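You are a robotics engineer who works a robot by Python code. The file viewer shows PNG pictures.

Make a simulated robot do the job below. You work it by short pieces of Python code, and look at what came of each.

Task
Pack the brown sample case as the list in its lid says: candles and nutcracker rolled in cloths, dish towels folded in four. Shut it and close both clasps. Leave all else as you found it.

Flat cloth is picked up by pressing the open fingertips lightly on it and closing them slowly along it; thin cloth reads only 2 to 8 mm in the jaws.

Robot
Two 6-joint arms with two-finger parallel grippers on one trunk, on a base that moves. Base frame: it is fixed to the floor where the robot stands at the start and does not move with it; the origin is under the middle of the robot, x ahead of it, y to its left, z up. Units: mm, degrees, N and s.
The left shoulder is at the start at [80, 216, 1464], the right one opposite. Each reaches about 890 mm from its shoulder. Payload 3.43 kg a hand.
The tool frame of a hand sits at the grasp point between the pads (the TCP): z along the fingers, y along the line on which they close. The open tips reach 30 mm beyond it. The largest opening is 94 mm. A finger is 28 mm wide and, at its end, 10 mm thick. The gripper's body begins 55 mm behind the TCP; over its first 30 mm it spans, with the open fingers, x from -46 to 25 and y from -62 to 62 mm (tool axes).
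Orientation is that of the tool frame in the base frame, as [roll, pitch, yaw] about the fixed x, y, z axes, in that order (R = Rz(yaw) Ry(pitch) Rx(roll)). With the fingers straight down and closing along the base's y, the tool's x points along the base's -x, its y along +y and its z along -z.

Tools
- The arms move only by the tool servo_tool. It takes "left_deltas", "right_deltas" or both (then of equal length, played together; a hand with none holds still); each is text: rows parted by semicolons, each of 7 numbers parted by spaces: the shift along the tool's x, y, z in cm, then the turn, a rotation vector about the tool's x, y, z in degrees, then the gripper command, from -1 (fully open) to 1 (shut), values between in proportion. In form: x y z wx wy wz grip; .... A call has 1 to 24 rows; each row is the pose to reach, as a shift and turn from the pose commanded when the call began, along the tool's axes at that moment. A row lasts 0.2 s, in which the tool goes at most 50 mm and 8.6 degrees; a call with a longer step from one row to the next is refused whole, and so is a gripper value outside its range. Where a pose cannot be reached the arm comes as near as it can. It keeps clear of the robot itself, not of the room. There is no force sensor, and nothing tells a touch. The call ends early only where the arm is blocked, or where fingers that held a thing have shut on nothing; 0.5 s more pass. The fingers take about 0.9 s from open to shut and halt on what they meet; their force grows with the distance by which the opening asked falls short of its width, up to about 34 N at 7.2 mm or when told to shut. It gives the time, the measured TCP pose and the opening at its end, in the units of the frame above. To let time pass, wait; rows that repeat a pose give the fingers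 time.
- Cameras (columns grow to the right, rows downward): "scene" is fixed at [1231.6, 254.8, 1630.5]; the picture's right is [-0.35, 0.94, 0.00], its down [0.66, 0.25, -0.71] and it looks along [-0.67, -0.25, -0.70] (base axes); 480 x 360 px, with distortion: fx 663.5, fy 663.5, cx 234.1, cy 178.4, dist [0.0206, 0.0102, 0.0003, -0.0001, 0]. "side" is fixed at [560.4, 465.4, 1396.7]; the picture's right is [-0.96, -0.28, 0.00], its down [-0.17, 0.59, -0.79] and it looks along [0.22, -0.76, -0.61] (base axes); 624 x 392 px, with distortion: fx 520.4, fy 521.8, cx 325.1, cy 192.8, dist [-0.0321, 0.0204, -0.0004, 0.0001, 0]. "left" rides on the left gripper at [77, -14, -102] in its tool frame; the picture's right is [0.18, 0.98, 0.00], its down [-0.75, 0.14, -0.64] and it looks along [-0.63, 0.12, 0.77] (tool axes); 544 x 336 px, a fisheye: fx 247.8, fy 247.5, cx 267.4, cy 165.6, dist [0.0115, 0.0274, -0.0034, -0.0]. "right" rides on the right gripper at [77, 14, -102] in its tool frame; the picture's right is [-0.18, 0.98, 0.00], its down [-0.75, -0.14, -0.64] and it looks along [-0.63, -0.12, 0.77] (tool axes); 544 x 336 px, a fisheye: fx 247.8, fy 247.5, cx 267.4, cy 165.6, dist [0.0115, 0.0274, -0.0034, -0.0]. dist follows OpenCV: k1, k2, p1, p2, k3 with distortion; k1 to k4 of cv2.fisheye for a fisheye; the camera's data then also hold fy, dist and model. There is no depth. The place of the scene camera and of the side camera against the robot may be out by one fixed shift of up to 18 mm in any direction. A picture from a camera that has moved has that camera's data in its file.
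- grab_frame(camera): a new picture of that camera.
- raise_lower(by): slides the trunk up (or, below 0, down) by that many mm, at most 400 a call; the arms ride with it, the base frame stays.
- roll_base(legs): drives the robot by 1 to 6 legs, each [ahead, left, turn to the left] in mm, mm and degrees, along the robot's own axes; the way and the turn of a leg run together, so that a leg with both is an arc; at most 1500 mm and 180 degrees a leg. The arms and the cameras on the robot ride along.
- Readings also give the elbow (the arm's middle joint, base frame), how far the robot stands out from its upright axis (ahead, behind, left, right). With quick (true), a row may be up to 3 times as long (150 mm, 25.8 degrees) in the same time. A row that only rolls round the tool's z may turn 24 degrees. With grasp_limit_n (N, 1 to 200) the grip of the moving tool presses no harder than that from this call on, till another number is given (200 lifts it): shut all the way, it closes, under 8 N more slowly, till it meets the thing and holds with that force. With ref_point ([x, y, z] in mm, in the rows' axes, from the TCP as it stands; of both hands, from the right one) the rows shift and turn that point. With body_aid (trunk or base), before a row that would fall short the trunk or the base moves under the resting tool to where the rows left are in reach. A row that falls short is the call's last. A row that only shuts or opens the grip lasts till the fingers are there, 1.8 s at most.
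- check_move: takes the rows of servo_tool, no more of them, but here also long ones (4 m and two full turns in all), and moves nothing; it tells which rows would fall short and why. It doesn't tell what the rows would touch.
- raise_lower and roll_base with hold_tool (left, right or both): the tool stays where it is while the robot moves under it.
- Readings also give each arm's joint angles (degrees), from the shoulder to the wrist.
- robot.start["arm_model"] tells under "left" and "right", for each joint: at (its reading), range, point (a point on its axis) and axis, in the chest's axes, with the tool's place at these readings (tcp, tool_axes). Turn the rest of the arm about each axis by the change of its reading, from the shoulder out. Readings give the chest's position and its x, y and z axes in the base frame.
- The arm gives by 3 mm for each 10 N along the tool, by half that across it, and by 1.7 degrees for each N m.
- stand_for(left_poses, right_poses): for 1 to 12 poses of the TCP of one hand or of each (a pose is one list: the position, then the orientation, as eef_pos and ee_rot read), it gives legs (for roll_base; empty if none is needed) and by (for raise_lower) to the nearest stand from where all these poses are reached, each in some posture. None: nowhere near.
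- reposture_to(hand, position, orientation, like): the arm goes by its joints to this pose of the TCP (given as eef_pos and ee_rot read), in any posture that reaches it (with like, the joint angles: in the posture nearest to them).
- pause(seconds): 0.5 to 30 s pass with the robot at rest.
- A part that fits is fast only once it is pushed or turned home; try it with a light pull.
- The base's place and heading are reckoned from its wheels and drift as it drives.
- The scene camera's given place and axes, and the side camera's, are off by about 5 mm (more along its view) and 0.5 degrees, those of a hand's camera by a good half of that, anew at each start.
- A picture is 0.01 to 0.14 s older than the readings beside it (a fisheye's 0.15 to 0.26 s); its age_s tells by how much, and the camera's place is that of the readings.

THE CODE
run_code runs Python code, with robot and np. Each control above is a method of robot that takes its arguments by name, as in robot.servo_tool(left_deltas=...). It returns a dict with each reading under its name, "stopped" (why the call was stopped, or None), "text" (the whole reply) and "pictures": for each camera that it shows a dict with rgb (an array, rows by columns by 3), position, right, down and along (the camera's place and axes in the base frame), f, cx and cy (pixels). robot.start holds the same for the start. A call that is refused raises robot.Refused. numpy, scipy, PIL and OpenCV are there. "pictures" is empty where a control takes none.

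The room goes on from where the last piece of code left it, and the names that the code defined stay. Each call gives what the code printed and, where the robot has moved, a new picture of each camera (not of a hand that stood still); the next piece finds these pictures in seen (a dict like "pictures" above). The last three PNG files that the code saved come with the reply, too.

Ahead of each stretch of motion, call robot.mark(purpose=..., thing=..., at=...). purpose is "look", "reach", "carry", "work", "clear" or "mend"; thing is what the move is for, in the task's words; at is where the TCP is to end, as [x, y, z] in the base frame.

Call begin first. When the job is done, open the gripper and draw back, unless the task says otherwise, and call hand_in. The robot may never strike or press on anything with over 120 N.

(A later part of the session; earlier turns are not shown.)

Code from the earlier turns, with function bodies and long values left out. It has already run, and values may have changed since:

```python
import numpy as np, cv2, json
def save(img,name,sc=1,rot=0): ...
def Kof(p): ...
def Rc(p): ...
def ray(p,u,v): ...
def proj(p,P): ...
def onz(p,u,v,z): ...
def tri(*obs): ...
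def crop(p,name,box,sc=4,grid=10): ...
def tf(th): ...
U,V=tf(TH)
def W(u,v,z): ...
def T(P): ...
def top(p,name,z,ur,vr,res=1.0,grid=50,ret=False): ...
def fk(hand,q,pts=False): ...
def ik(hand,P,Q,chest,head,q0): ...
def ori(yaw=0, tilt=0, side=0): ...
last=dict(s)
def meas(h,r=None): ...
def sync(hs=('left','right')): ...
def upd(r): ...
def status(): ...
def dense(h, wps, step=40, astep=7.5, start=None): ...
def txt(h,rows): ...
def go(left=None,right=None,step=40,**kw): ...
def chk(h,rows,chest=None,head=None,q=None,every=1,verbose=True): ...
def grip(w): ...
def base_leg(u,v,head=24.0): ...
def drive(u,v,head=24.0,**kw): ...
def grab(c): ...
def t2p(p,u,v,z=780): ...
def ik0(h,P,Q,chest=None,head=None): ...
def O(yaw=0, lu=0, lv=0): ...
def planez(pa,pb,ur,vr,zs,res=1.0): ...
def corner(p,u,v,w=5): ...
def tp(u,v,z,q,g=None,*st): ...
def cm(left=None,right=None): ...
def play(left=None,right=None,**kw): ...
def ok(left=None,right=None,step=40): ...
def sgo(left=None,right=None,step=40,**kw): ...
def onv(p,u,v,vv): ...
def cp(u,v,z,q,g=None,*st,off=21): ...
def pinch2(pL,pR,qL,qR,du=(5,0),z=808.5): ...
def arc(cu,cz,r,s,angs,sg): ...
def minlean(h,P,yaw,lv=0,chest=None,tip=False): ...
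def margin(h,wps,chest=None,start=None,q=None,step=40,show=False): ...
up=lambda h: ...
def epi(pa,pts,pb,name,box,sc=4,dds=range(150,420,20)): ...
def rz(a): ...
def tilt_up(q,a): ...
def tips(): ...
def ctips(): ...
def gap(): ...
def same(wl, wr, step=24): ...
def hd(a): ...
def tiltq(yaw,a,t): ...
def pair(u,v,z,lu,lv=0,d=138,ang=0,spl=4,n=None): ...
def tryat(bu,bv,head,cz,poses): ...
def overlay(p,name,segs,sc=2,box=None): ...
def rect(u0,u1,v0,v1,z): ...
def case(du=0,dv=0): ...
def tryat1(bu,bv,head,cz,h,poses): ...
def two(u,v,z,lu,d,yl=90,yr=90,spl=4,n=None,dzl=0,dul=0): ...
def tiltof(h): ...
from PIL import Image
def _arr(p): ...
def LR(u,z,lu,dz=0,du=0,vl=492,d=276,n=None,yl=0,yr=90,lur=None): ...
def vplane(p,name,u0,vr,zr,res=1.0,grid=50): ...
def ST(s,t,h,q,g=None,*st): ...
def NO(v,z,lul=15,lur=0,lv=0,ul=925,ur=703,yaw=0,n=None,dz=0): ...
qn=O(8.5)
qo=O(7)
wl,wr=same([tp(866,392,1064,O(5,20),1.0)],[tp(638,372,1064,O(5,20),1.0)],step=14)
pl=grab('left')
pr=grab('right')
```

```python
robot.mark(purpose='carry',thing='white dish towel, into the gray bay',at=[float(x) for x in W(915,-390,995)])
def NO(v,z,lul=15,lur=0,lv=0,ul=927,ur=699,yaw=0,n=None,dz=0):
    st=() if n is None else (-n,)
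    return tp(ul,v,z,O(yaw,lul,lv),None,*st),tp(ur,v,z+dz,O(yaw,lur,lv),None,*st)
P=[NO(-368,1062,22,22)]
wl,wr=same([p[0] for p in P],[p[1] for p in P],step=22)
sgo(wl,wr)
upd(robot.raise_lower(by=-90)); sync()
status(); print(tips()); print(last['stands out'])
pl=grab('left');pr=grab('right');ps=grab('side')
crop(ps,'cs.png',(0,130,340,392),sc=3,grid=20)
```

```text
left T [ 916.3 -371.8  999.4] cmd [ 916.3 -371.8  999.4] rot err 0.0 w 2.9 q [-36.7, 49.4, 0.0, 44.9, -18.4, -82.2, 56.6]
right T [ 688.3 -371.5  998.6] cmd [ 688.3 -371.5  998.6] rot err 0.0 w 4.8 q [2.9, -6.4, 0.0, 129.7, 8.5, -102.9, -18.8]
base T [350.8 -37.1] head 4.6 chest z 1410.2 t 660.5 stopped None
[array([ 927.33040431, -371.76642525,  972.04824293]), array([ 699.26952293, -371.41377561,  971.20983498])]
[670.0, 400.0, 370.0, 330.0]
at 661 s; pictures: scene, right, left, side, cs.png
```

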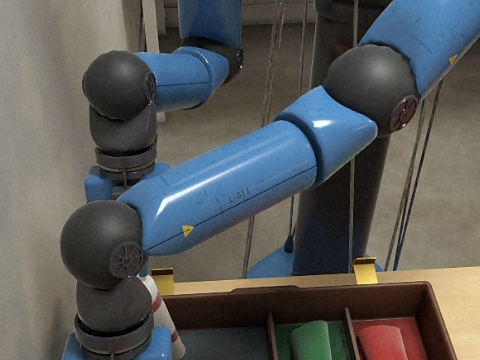

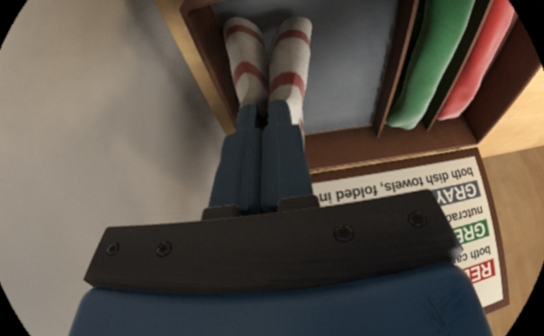

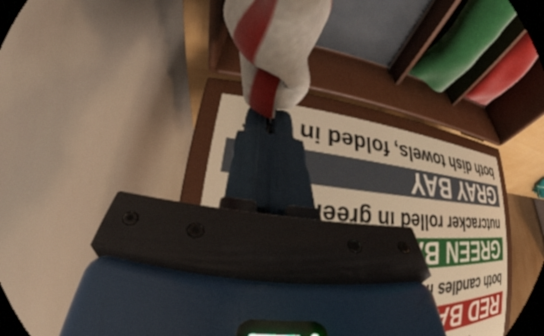

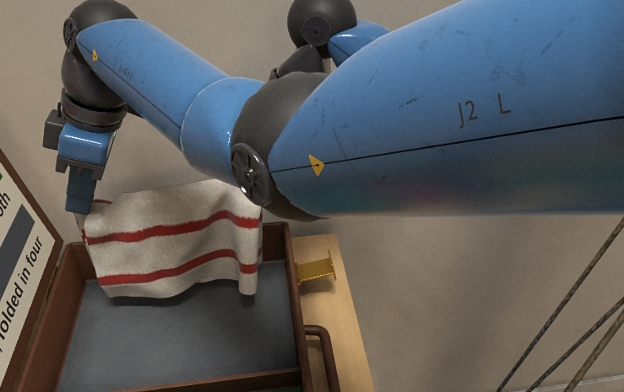

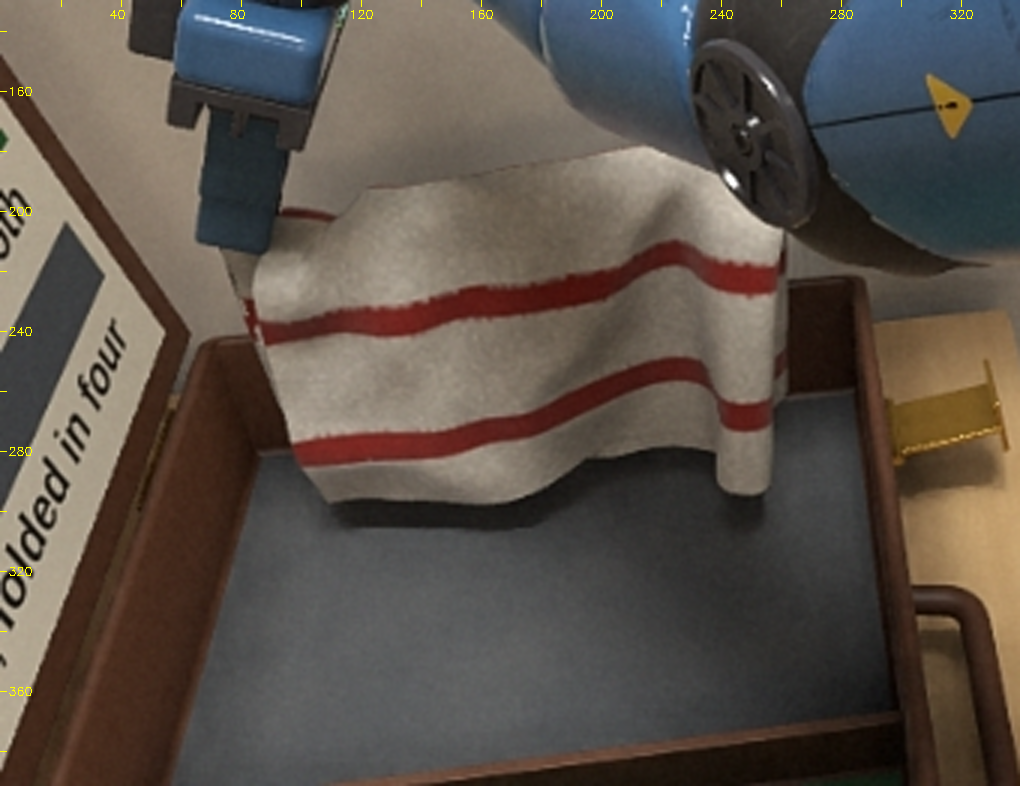

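```python
robot.mark(purpose='carry',thing='white dish towel, lay it in the gray bay',at=[float(x) for x in W(922,-226,835)])
P=[NO(-396,968,22,22),NO(-382,954,22,21),NO(-348,934,20,18,-3),NO(-305,895,17,13,-7),NO(-262,850,14,8,-11),NO(-232,808,12,5,-14)]
wl,wr=same([p[0] for p in P],[p[1] for p in P],step=18)
sgo(wl,wr)
status(); gap()
pl=grab('left');pr=grab('right');ps=grab('side')
crop(ps,'cs.png',(0,130,340,392),sc=3,grid=20)
top(pr,'tr.png',798,(620,1000),(-460,-140),res=0.5)
top(pl,'tl.png',798,(620,1000),(-460,-140),res=0.5)
```

```text
left T [ 921.1 -224.   835.5] cmd [ 921.  -224.9  836. ] rot err 0.2 w 2.7 q [-20.0, 24.7, 0.0, 60.1, 3.5, -66.6, 37.3]
right T [ 696.5 -225.2  836.6] cmd [ 696.5 -224.9  836.5] rot err 0.6 w 4.8 q [-34.6, -3.0, 0.0, 97.6, -14.8, -92.8, 14.5]
base T [350.8 -37.1] head 4.6 chest z 1410.2 t 666.0 stopped None
at 666 s; pictures: scene, right, left, side, cs.png, tr.png, tl.png
```

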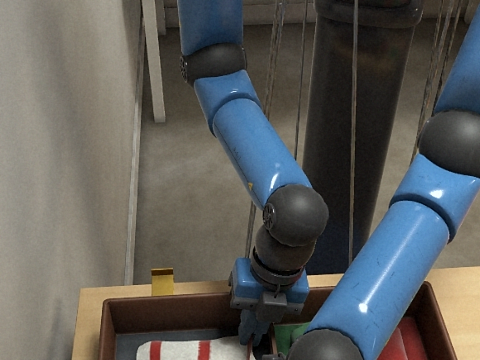

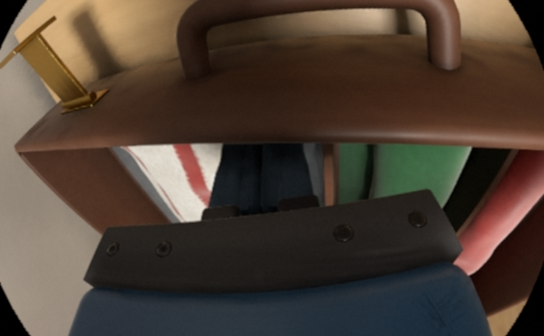

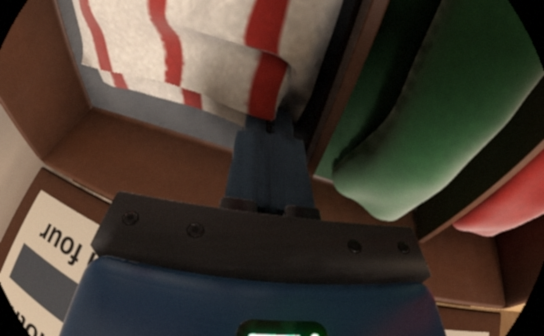

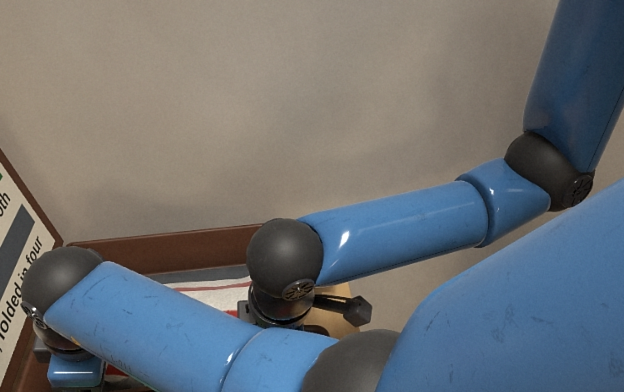

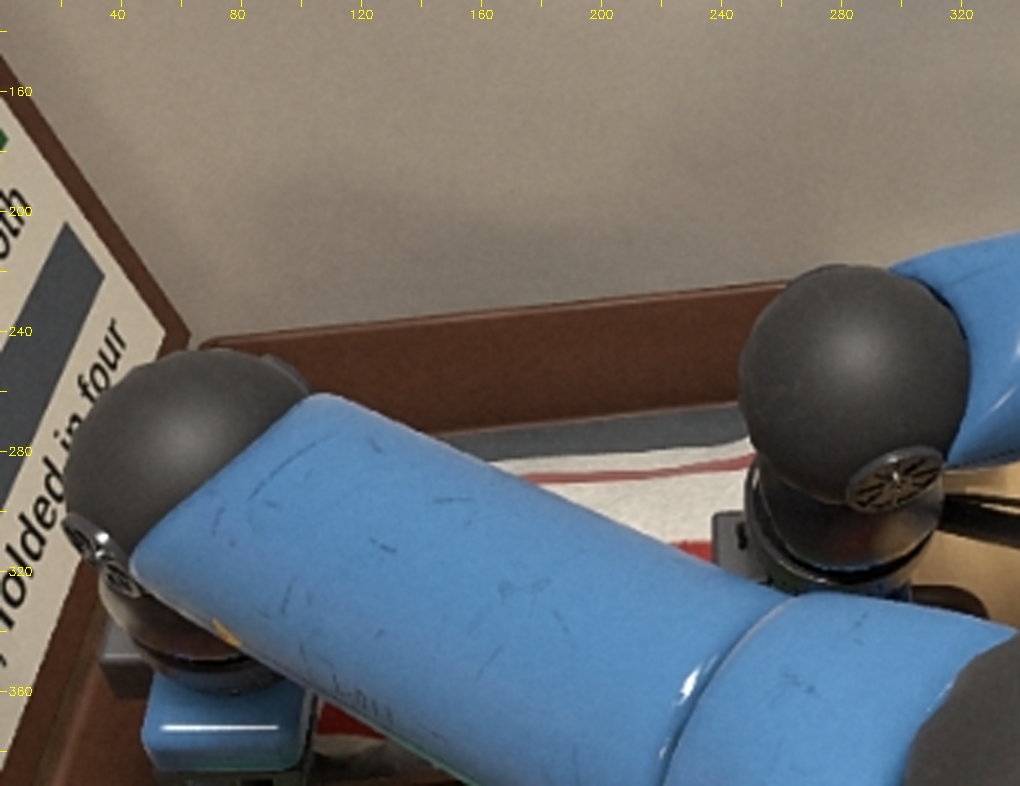

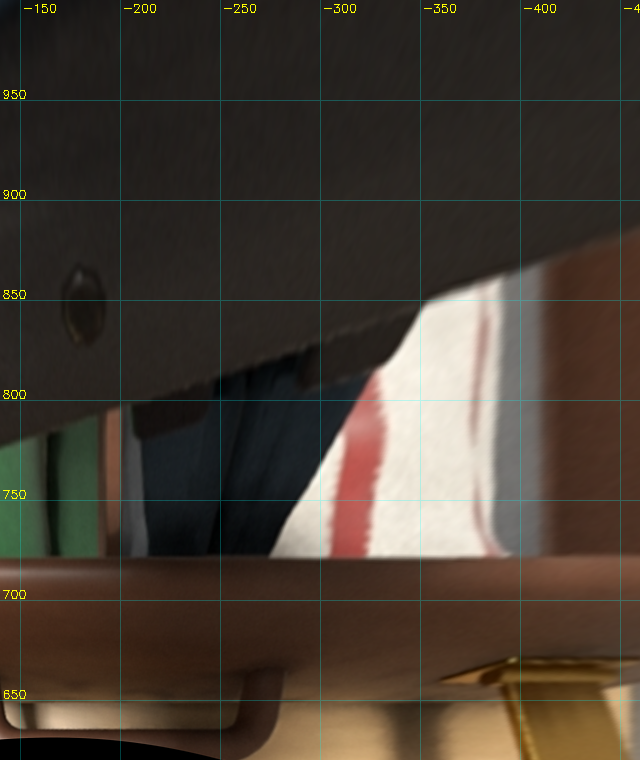

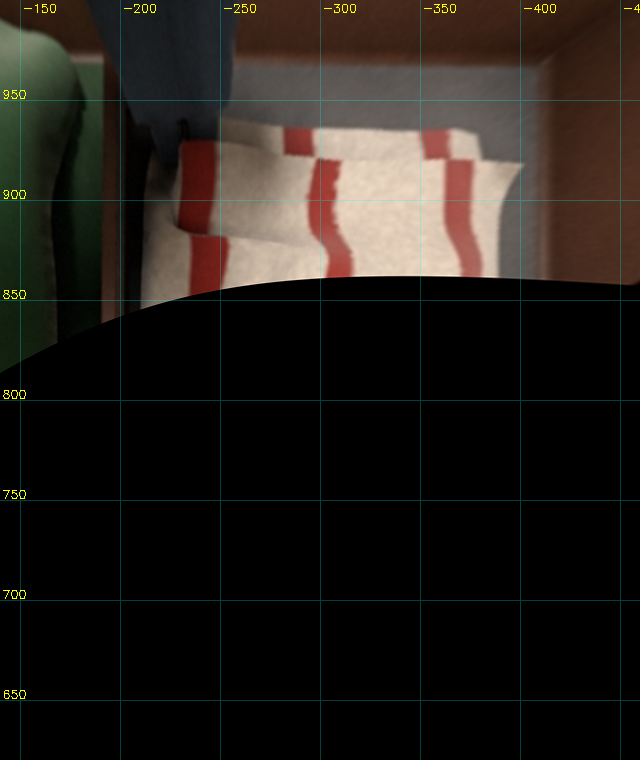

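```python
robot.mark(purpose='clear',thing='white dish towel in the gray bay',at=[float(x) for x in W(900,-240,1010)])
a=NO(-232,806,12,5,-14); b=NO(-226,850,12,6,-14); c=NO(-250,975,12,18,-5,ul=900,ur=700)
wl=[(a[0][0],a[0][1],grip(24),-3),(b[0][0],b[0][1],grip(26),-3),(c[0][0],c[0][1],grip(40),-4)]
wr=[(a[1][0],a[1][1],grip(24),-3),(b[1][0],b[1][1],grip(26),-3),(c[1][0],c[1][1],grip(40),-4)]
sgo(wl,wr)
status()
pl=grab('left');pr=grab('right');ps=grab('side')
crop(ps,'cs.png',(0,130,340,392),sc=3,grid=20)
top(pr,'tr.png',798,(620,1000),(-460,-140),res=0.5)
top(pl,'tl.png',798,(620,1000),(-460,-140),res=0.5)
```

```text
left T [ 894.  -246.9 1003.3] cmd [ 893.9 -247.4 1003.7] rot err 0.2 w 39.4 q [-26.7, 29.0, 0.0, 84.4, -5.1, -101.4, 44.2]
right T [ 690.8 -247.9 1002.9] cmd [ 690.9 -247.4 1002.9] rot err 0.2 w 39.8 q [-26.7, -6.5, 0.0, 131.3, -7.6, -107.2, 4.6]
base T [350.8 -37.1] head 4.6 chest z 1410.2 t 674.3 stopped None
at 674 s; pictures: scene, right, left, side, cs.png, tr.png, tl.png
```

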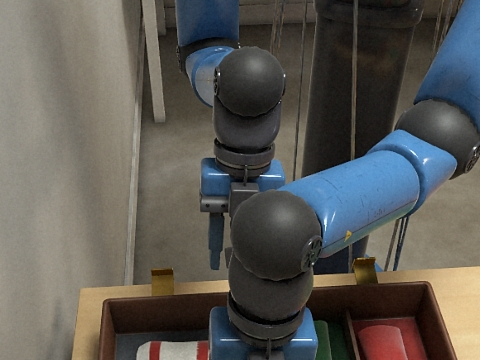

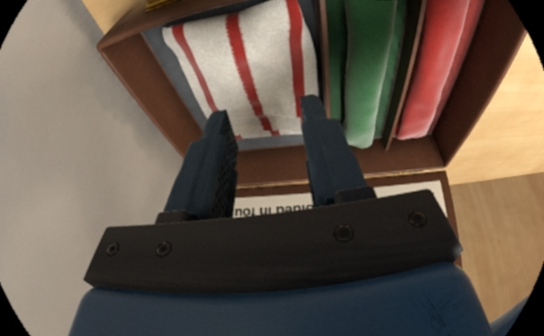

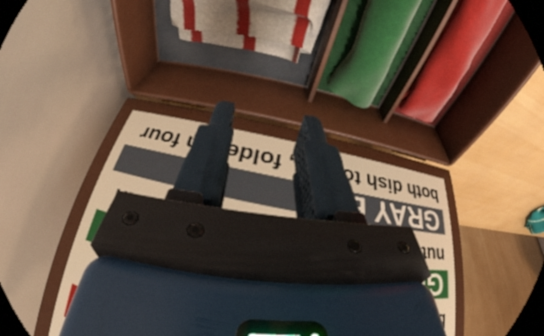

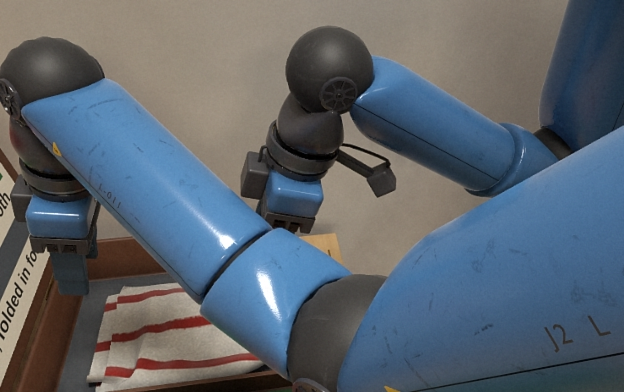

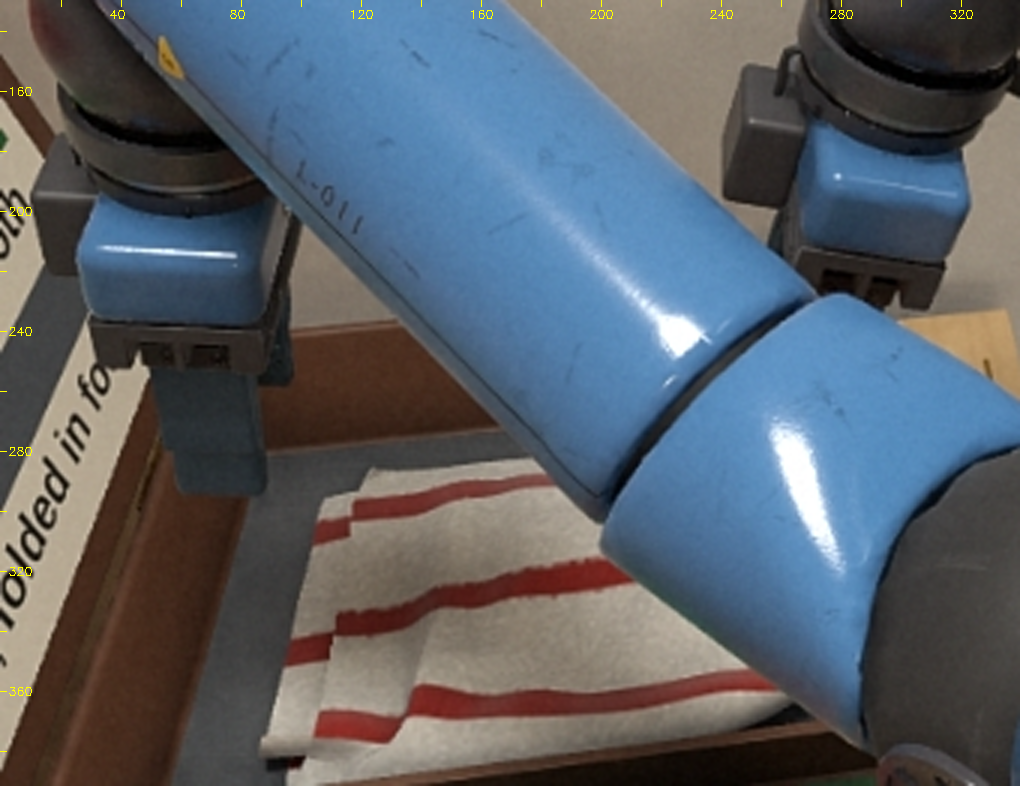

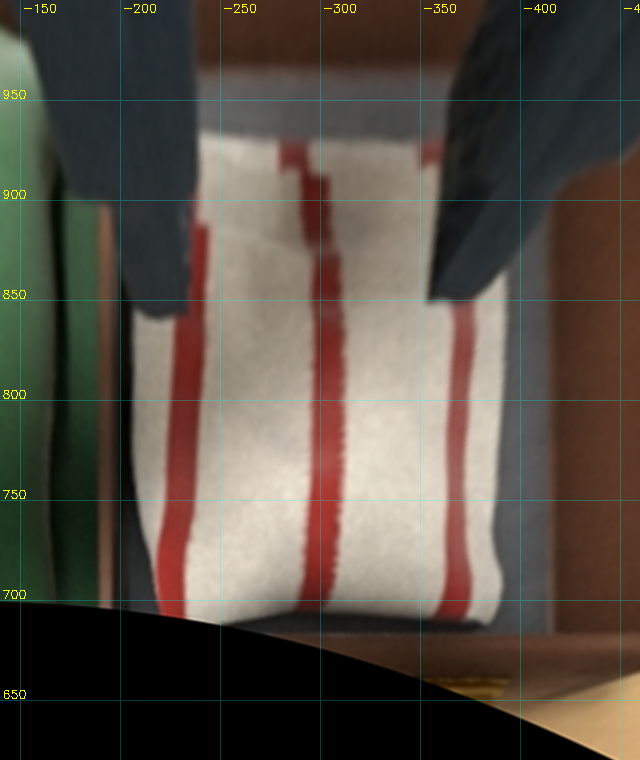

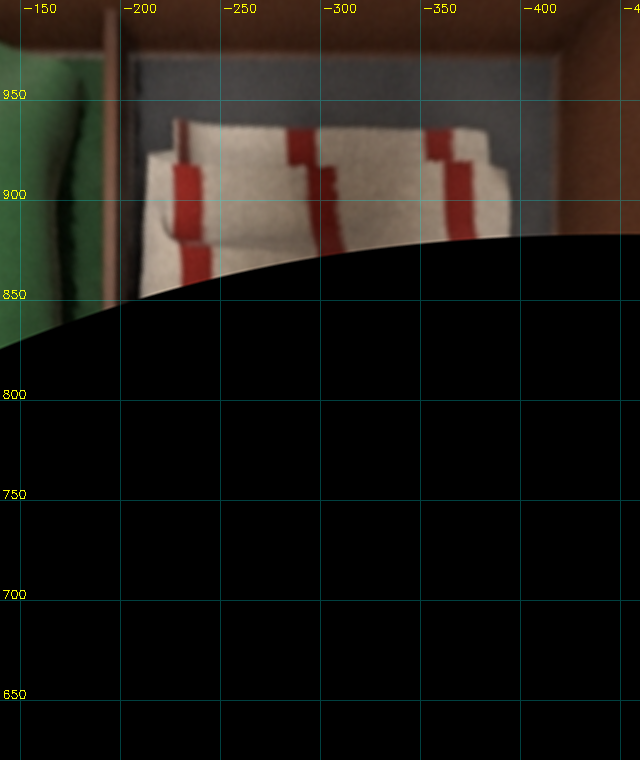

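```python
robot.mark(purpose='reach',thing='teal dish towel',at=[float(x) for x in W(960,630,1003)])
drive(365,640,24)
status()
pl=grab('left');pr=grab('right')
top(pl,'tl.png',792,(940,1280),(540,940),res=0.4)
```

```text
left T [ 953.1  606.1 1002.8] cmd [ 953.1  606.1 1002.8] rot err 0.0 w 39.4 q [-26.6, 29.0, 0.0, 84.4, -5.1, -101.3, 44.2]
right T [ 760.5  540.7 1002.5] cmd [ 760.5  540.7 1002.5] rot err 0.0 w 39.8 q [-26.8, -6.5, 0.0, 131.3, -7.7, -107.2, 4.7]
base T [366. 634.] head 23.0 chest z 1410.2 t 678.7 stopped None
at 679 s; pictures: scene, right, left, side, tl.png
```

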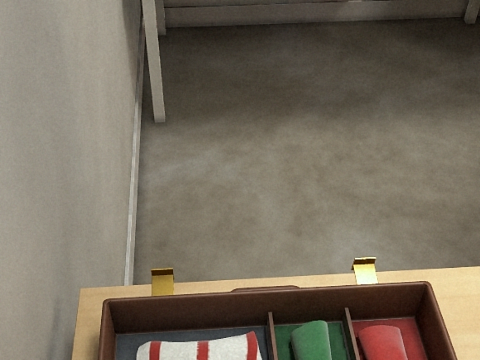

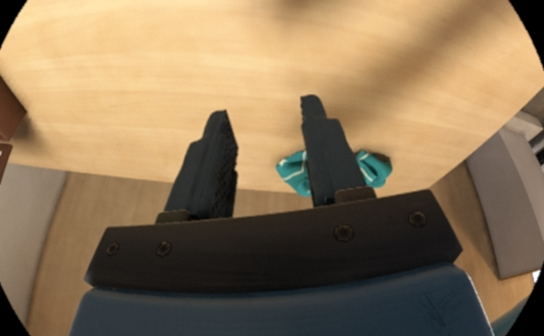

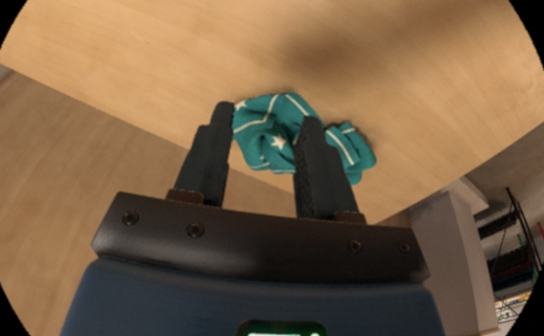

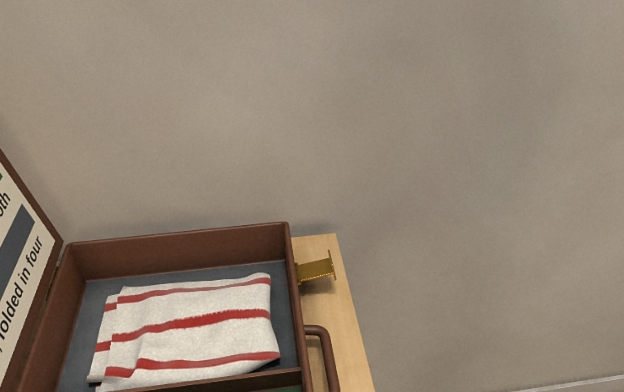

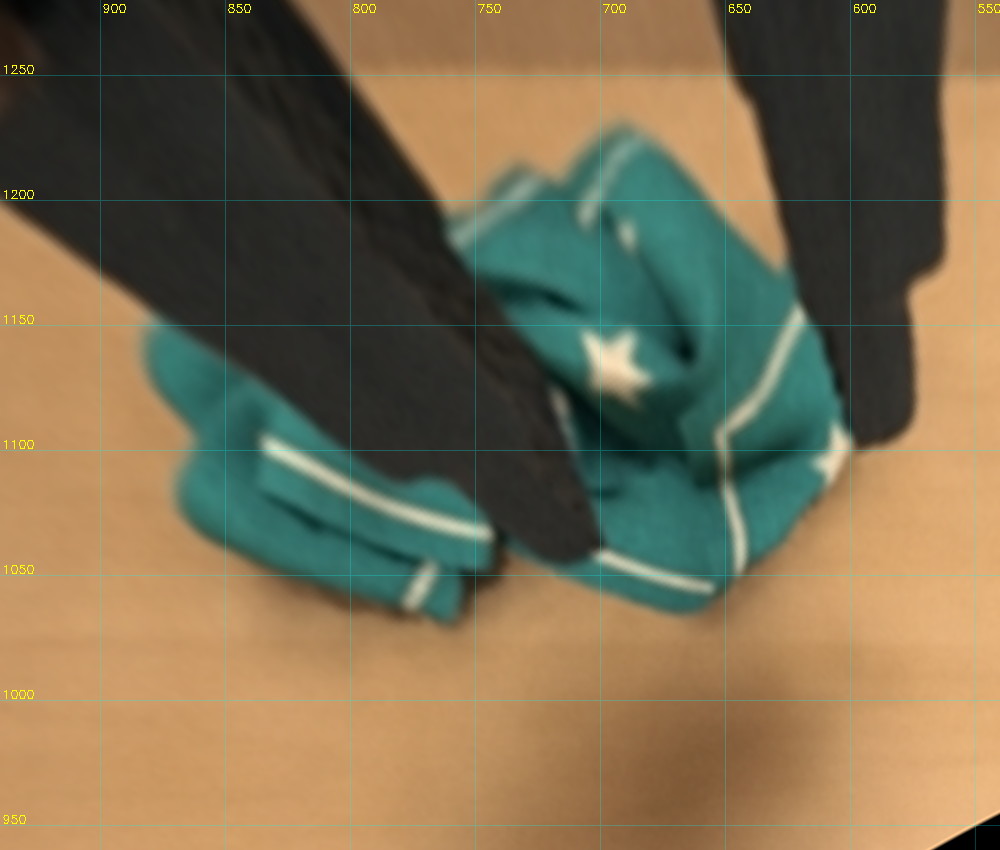

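```python
wl=[tp(1085,740,1000,O(0,22),grip(94))]
wr=[tp(850,520,1000,O(20,22),grip(60))]
wl,wr=same(wl,wr,step=30)
sgo(wl,wr)
upd(robot.raise_lower(by=-110)); sync()
status()
pl=grab('left');pr=grab('right')
top(pl,'tl.png',795,(980,1260),(560,920),res=0.35,grid=20)
crop(pl,'cl.png',(110,0,430,200),sc=3,grid=20)
```

```text
left T [1073.6  741.7  918.7] cmd [1073.6  741.7  918.7] rot err 0.0 w 94.0 q [-10.2, 36.8, 0.0, 73.8, -4.1, -89.1, 10.5]
right T [838.5 521.2 918.2] cmd [838.5 521.2 918.2] rot err 0.0 w 59.7 q [-18.9, 3.8, 0.0, 124.3, -6.9, -106.9, -5.0]
base T [365.9 634.4] head 23.0 chest z 1300.2 t 682.7 stopped None
at 683 s; pictures: scene, right, left, side, tl.png, cl.png
```

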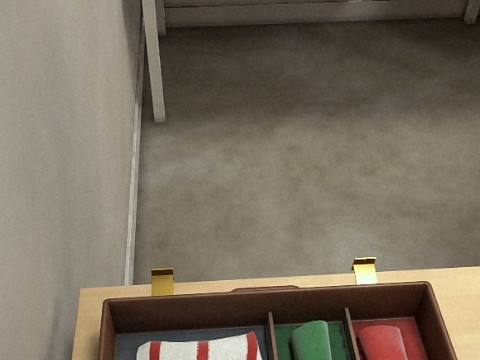

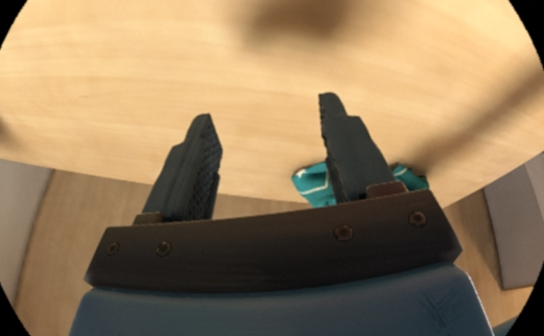

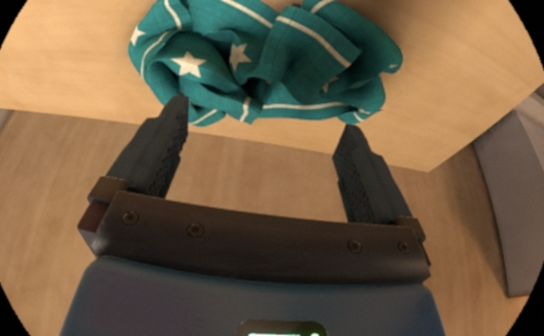

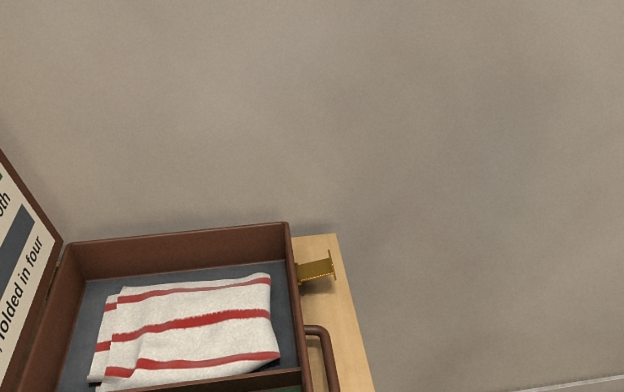

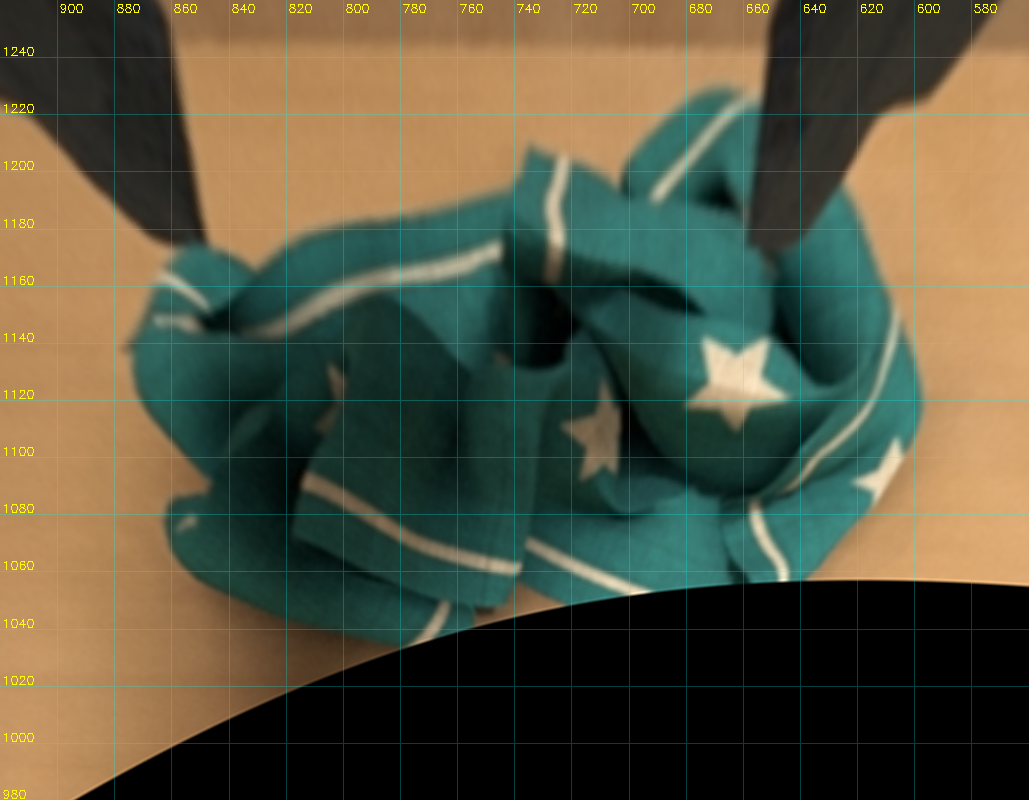

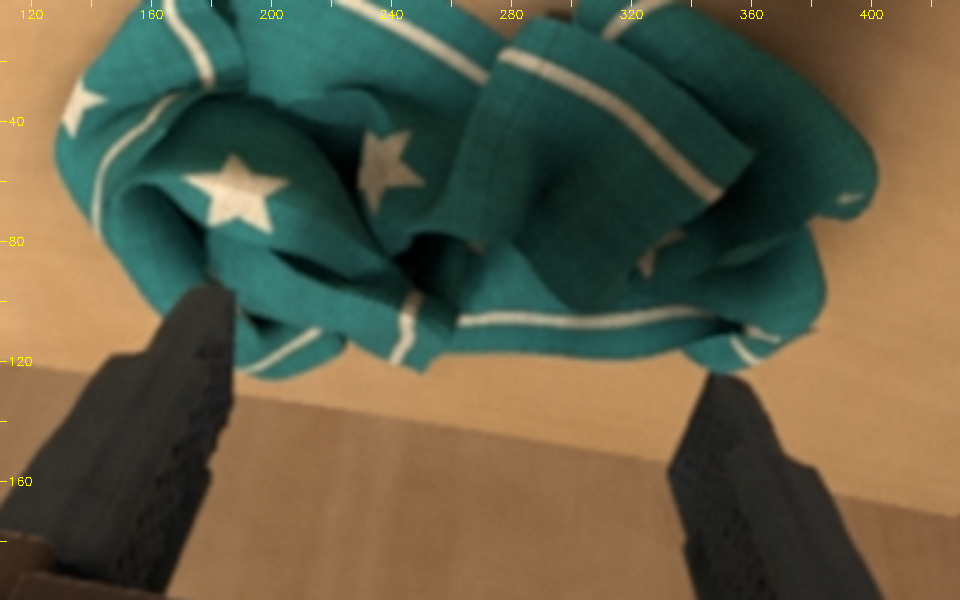

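```python
pA=pl
robot.mark(purpose='reach',thing='teal dish towel, raised corner',at=[float(x) for x in W(1050,800,890)])
sgo([tp(1052,802,868,O(15,6,-12),grip(60))],None,step=20)
status()
pl=grab('left'); pB=pl
crop(pl,'cl.png',(130,0,410,200),sc=4,grid=10)
top(pl,'tl.png',820,(980,1200),(660,900),res=0.3,grid=20)
top(pA,'ta.png',820,(980,1200),(660,900),res=0.3,grid=20)
```

```text
left T [1049.1  807.9  895.8] cmd [1049.   808.1  896.7] rot err 0.3 w 60.0 q [1.1, 39.8, 0.0, 65.8, 12.3, -99.2, 16.8]
right T [838.6 521.5 917.7] cmd [838.5 521.2 918.2] rot err 0.1 w 59.7 q [-18.9, 3.8, 0.0, 124.3, -6.9, -106.8, -5.0]
base T [365.8 634.3] head 23.0 chest z 1300.1 t 684.3 stopped None
at 684 s; pictures: scene, left, side, cl.png, tl.png, ta.png
```

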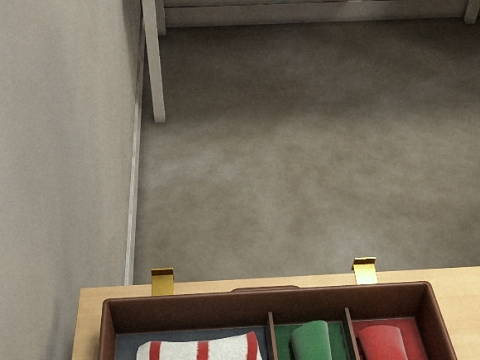

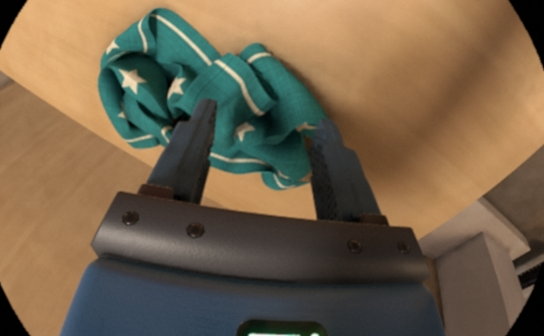

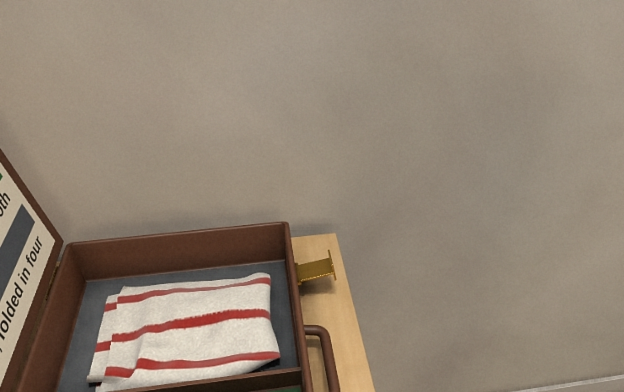

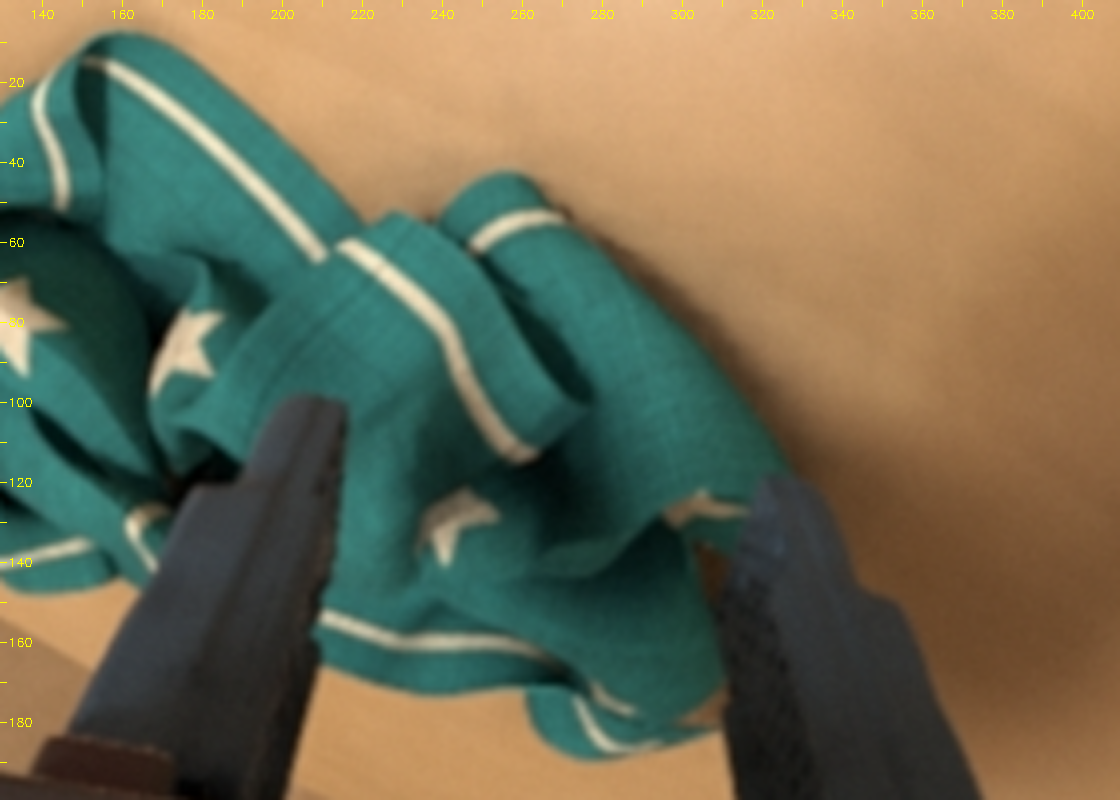

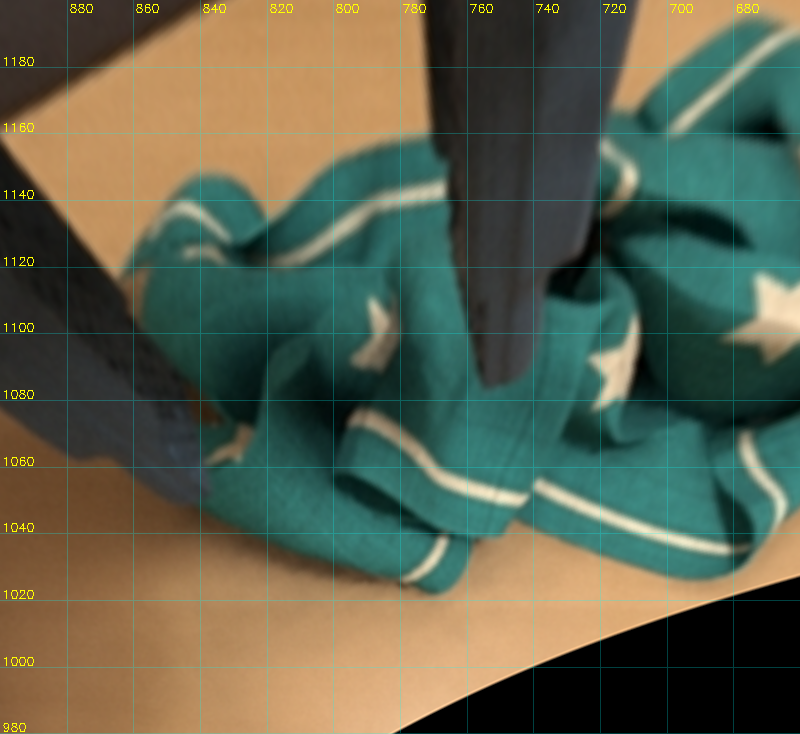

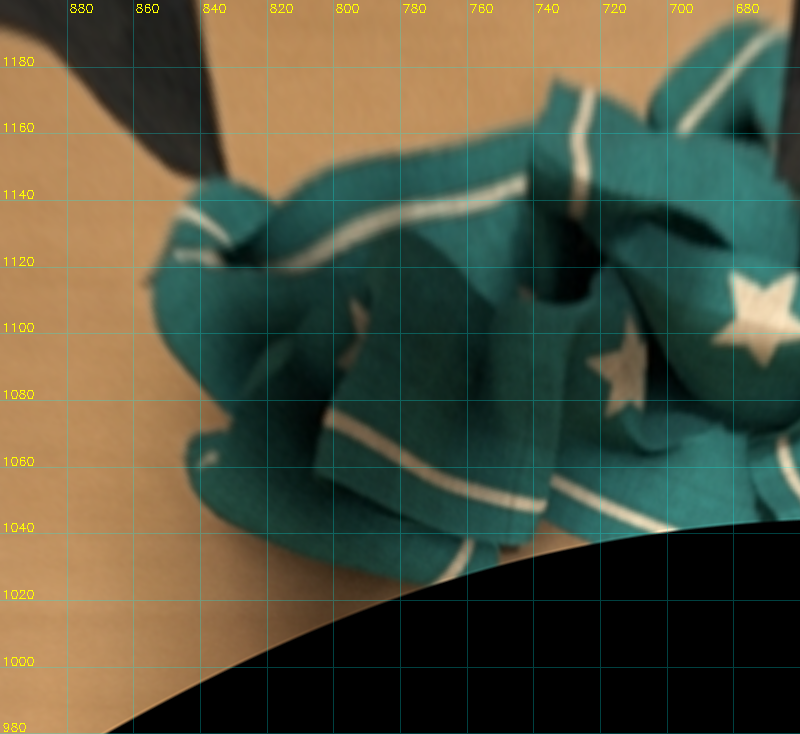

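```python
robot.mark(purpose='reach',thing='teal dish towel, hem pleat',at=[float(x) for x in W(1062,792,842)])
q=O(15,6,-10)
sgo([tp(1063,792,835,q,grip(50),-2),tp(1063,790,813,q,grip(50),-2),(None,None,1.0,-6),(None,None,1.0,-1),tp(1050,785,880,O(12,12,-6),1.0,-4)],None)
status()
pl=grab('left');pr=grab('right')
```

```text
left T [1043.3  787.5  907.2] cmd [1043.9  788.1  908.7] rot err 0.2 w 2.9 q [-3.3, 35.7, 0.0, 75.2, 5.1, -98.4, 16.7]
right T [838.4 521.2 917.7] cmd [838.5 521.2 918.2] rot err 0.0 w 59.7 q [-18.9, 3.8, 0.0, 124.3, -6.9, -106.8, -5.0]
base T [365.9 634.4] head 23.0 chest z 1300.1 t 690.3 stopped None
at 691 s; pictures: scene, left, side
```

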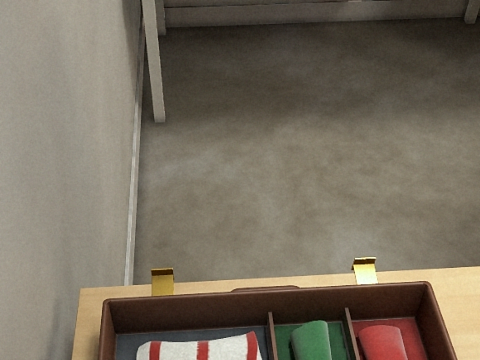

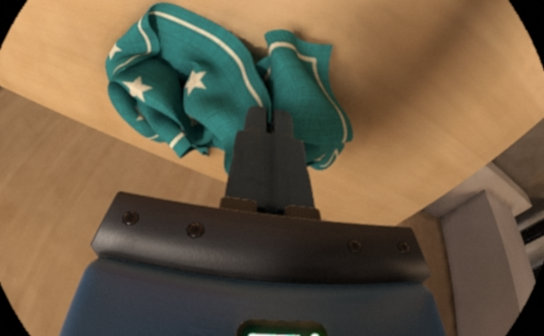

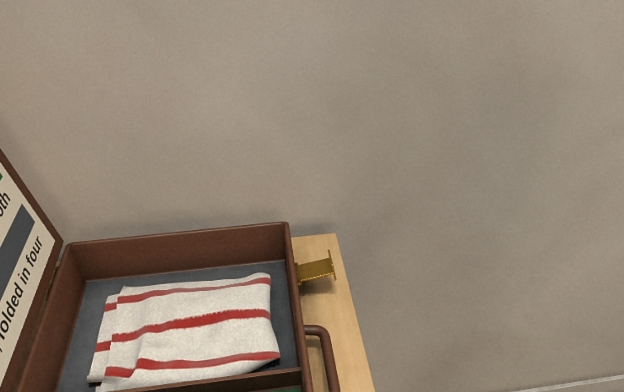

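```python
crop(pl,'cl.png',(90,0,390,200),sc=4,grid=10)
top(pl,'tl.png',786,(940,1260),(560,940),res=0.4,grid=20)
```

```text
at 691 s; pictures: cl.png, tl.png
```

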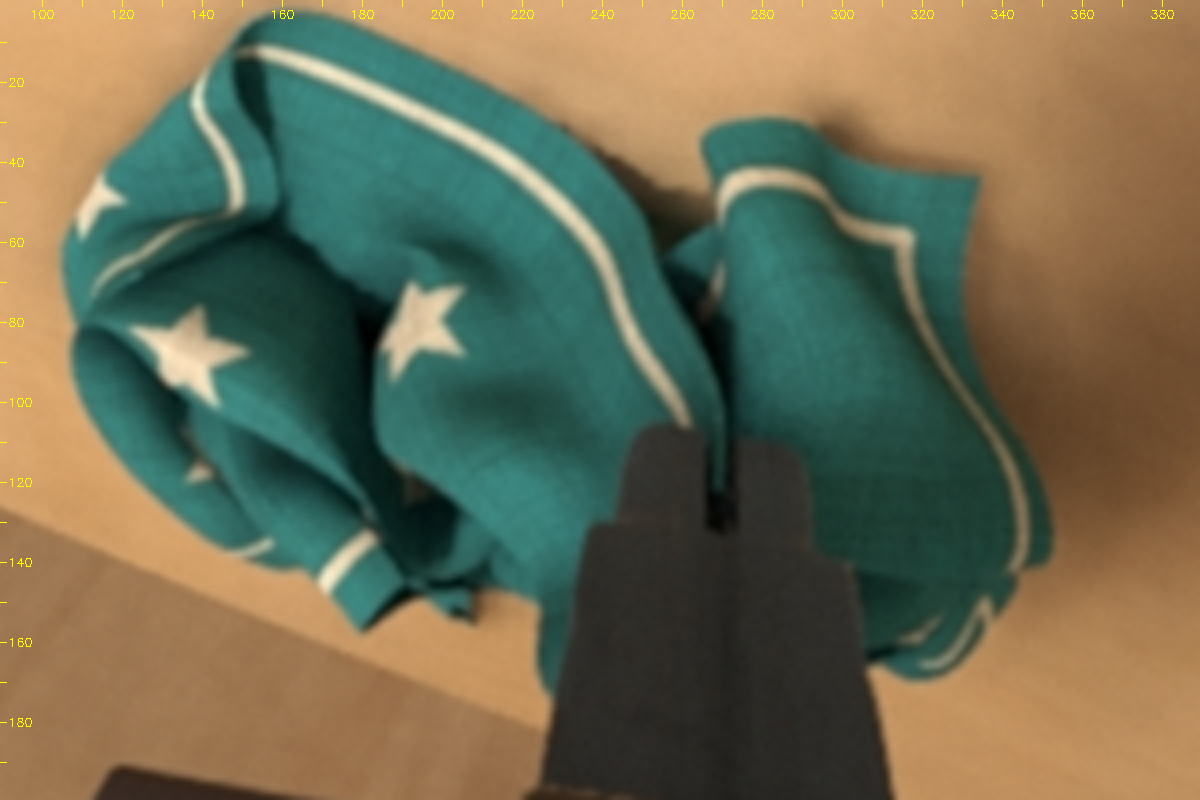

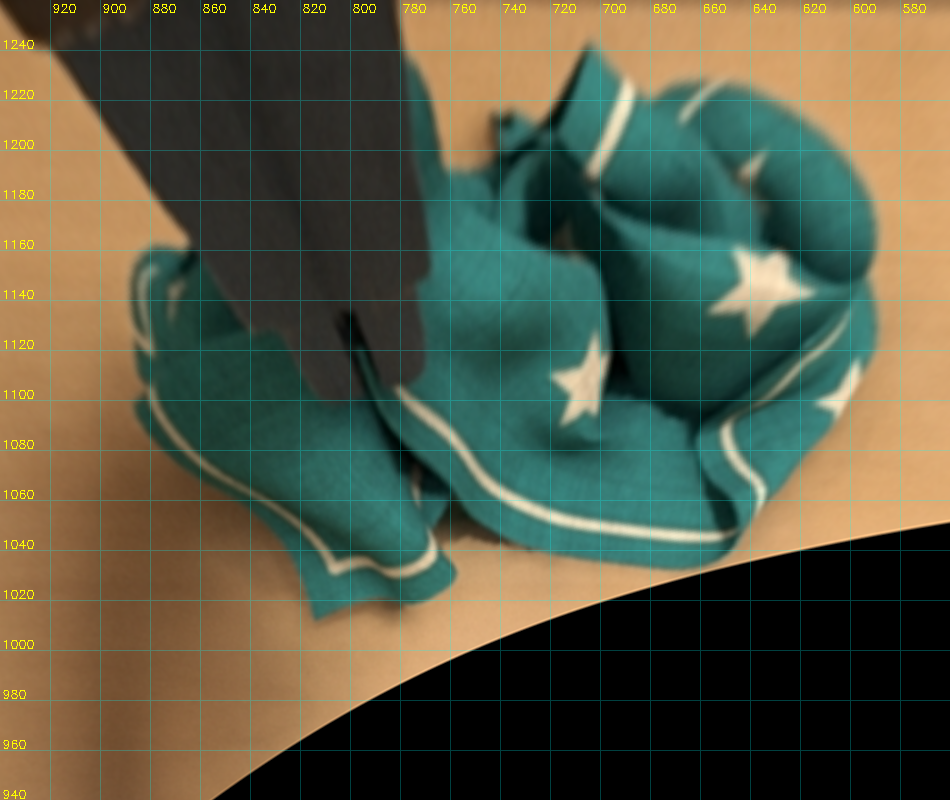

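```python
robot.mark(purpose='carry',thing='teal dish towel, shake it loose over the free table',at=[float(x) for x in W(840,500,1300)])
upd(robot.raise_lower(by=200)); sync()
wl=[tp(1010,760,1180,O(0,32,0),1.0),tp(940,720,1280,O(-20,48,-8),1.0)]
wr=[tp(850,480,1110,O(50,22,15),grip(70)),tp(870,440,1100,O(85,20,50),grip(80))]
wl,wr=same(wl,wr,step=30)
sgo(wl,wr)
drive(280,430)
status(); print(tips())
pl=grab('left');pr=grab('right')
```

```text
left T [ 832.9  537.9 1298.9] cmd [ 832.9  537.9 1298.9] rot err 0.0 w 2.7 q [-16.2, 19.0, 0.0, 133.9, -5.0, -104.4, -10.0]
right T [ 784.6  229.8 1119. ] cmd [ 784.6  229.8 1119. ] rot err 0.0 w 78.8 q [21.9, 10.2, 0.0, 103.3, 56.8, -109.2, -95.1]
base T [279.9 436.4] head 24.0 chest z 1500.3 t 700.5 stopped None
[array([ 854.73348555,  534.27490343, 1279.39577591]), array([ 790.61294707,  252.50825302, 1101.10142553])]
at 702 s; pictures: scene, right, left, side
```

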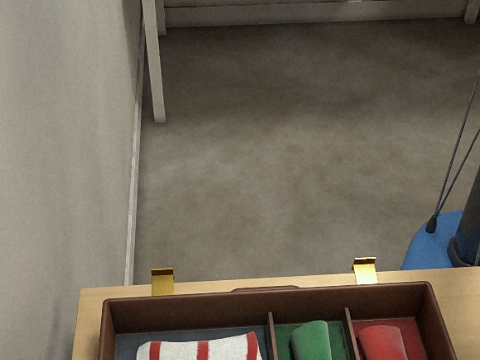

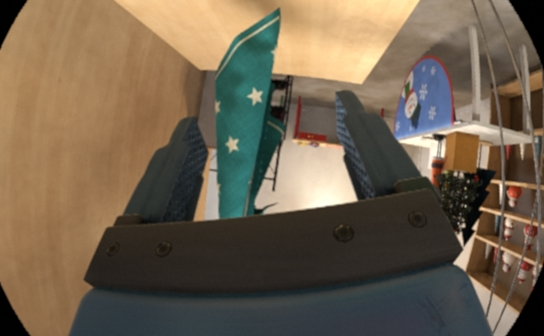

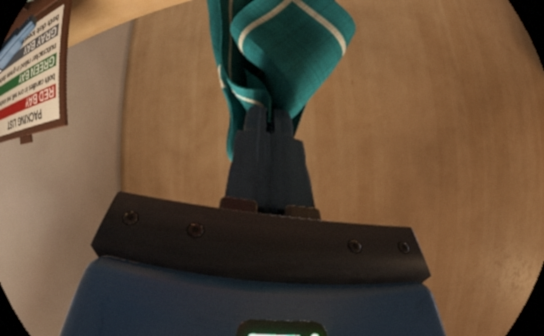

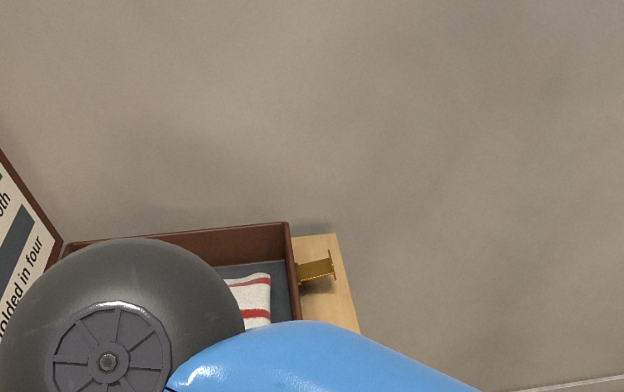

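```python
def plane(p,name,org,ex,ar,zr,res=1.0,grid=50):
    # vertical plane through org (T coords u,v), horizontal axis ex (T 2-vector), picture right = +ex
    from PIL import ImageDraw
    import cv2
    a=np.arange(ar[0],ar[1],res); zs=np.arange(zr[1],zr[0],-res)
    AA,ZZ=np.meshgrid(a,zs); e=ex[0]*U+ex[1]*V
    P=W(org[0],org[1],0)[None,None,:]+AA[...,None]*e[None,None,:]+ZZ[...,None]*np.array([0,0,1.])[None,None,:]
    xy=np.array(proj(p,P.reshape(-1,3))).reshape(P.shape[0],P.shape[1],2).astype(np.float32)
    im=Image.fromarray(cv2.remap(p['rgb'].astype(np.uint8),xy[...,0],xy[...,1],cv2.INTER_CUBIC))
    d=ImageDraw.Draw(im)
    for v in range(int(np.ceil(ar[0]/grid))*grid,ar[1],grid):
        x=(v-ar[0])/res; d.line([(x,0),(x,8)],fill=(255,255,0)); d.text((x+2,10),str(v),fill=(255,255,0))
    for z in range(int(np.ceil(zr[0]/grid))*grid,zr[1],grid):
        y=(zr[1]-z)/res; d.line([(0,y),(8,y)],fill=(255,255,0)); d.text((10,y-4),str(z),fill=(255,255,0))
    im.save(name)
pr=grab('right'); pl=grab('left')
print(T(pr['position']),T(pl['position']))
plane(pr,'vp.png',(0,534),(1,0),(650,1050),(700,1330),res=0.65)
crop(pl,'cl.png',(180,0,380,180),sc=4)
```

```text
[ 764.58101278  100.50609385 1119.2       ] [ 705.64567321  558.6892731  1308.        ]
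at 705 s; pictures: vp.png, cl.png
```

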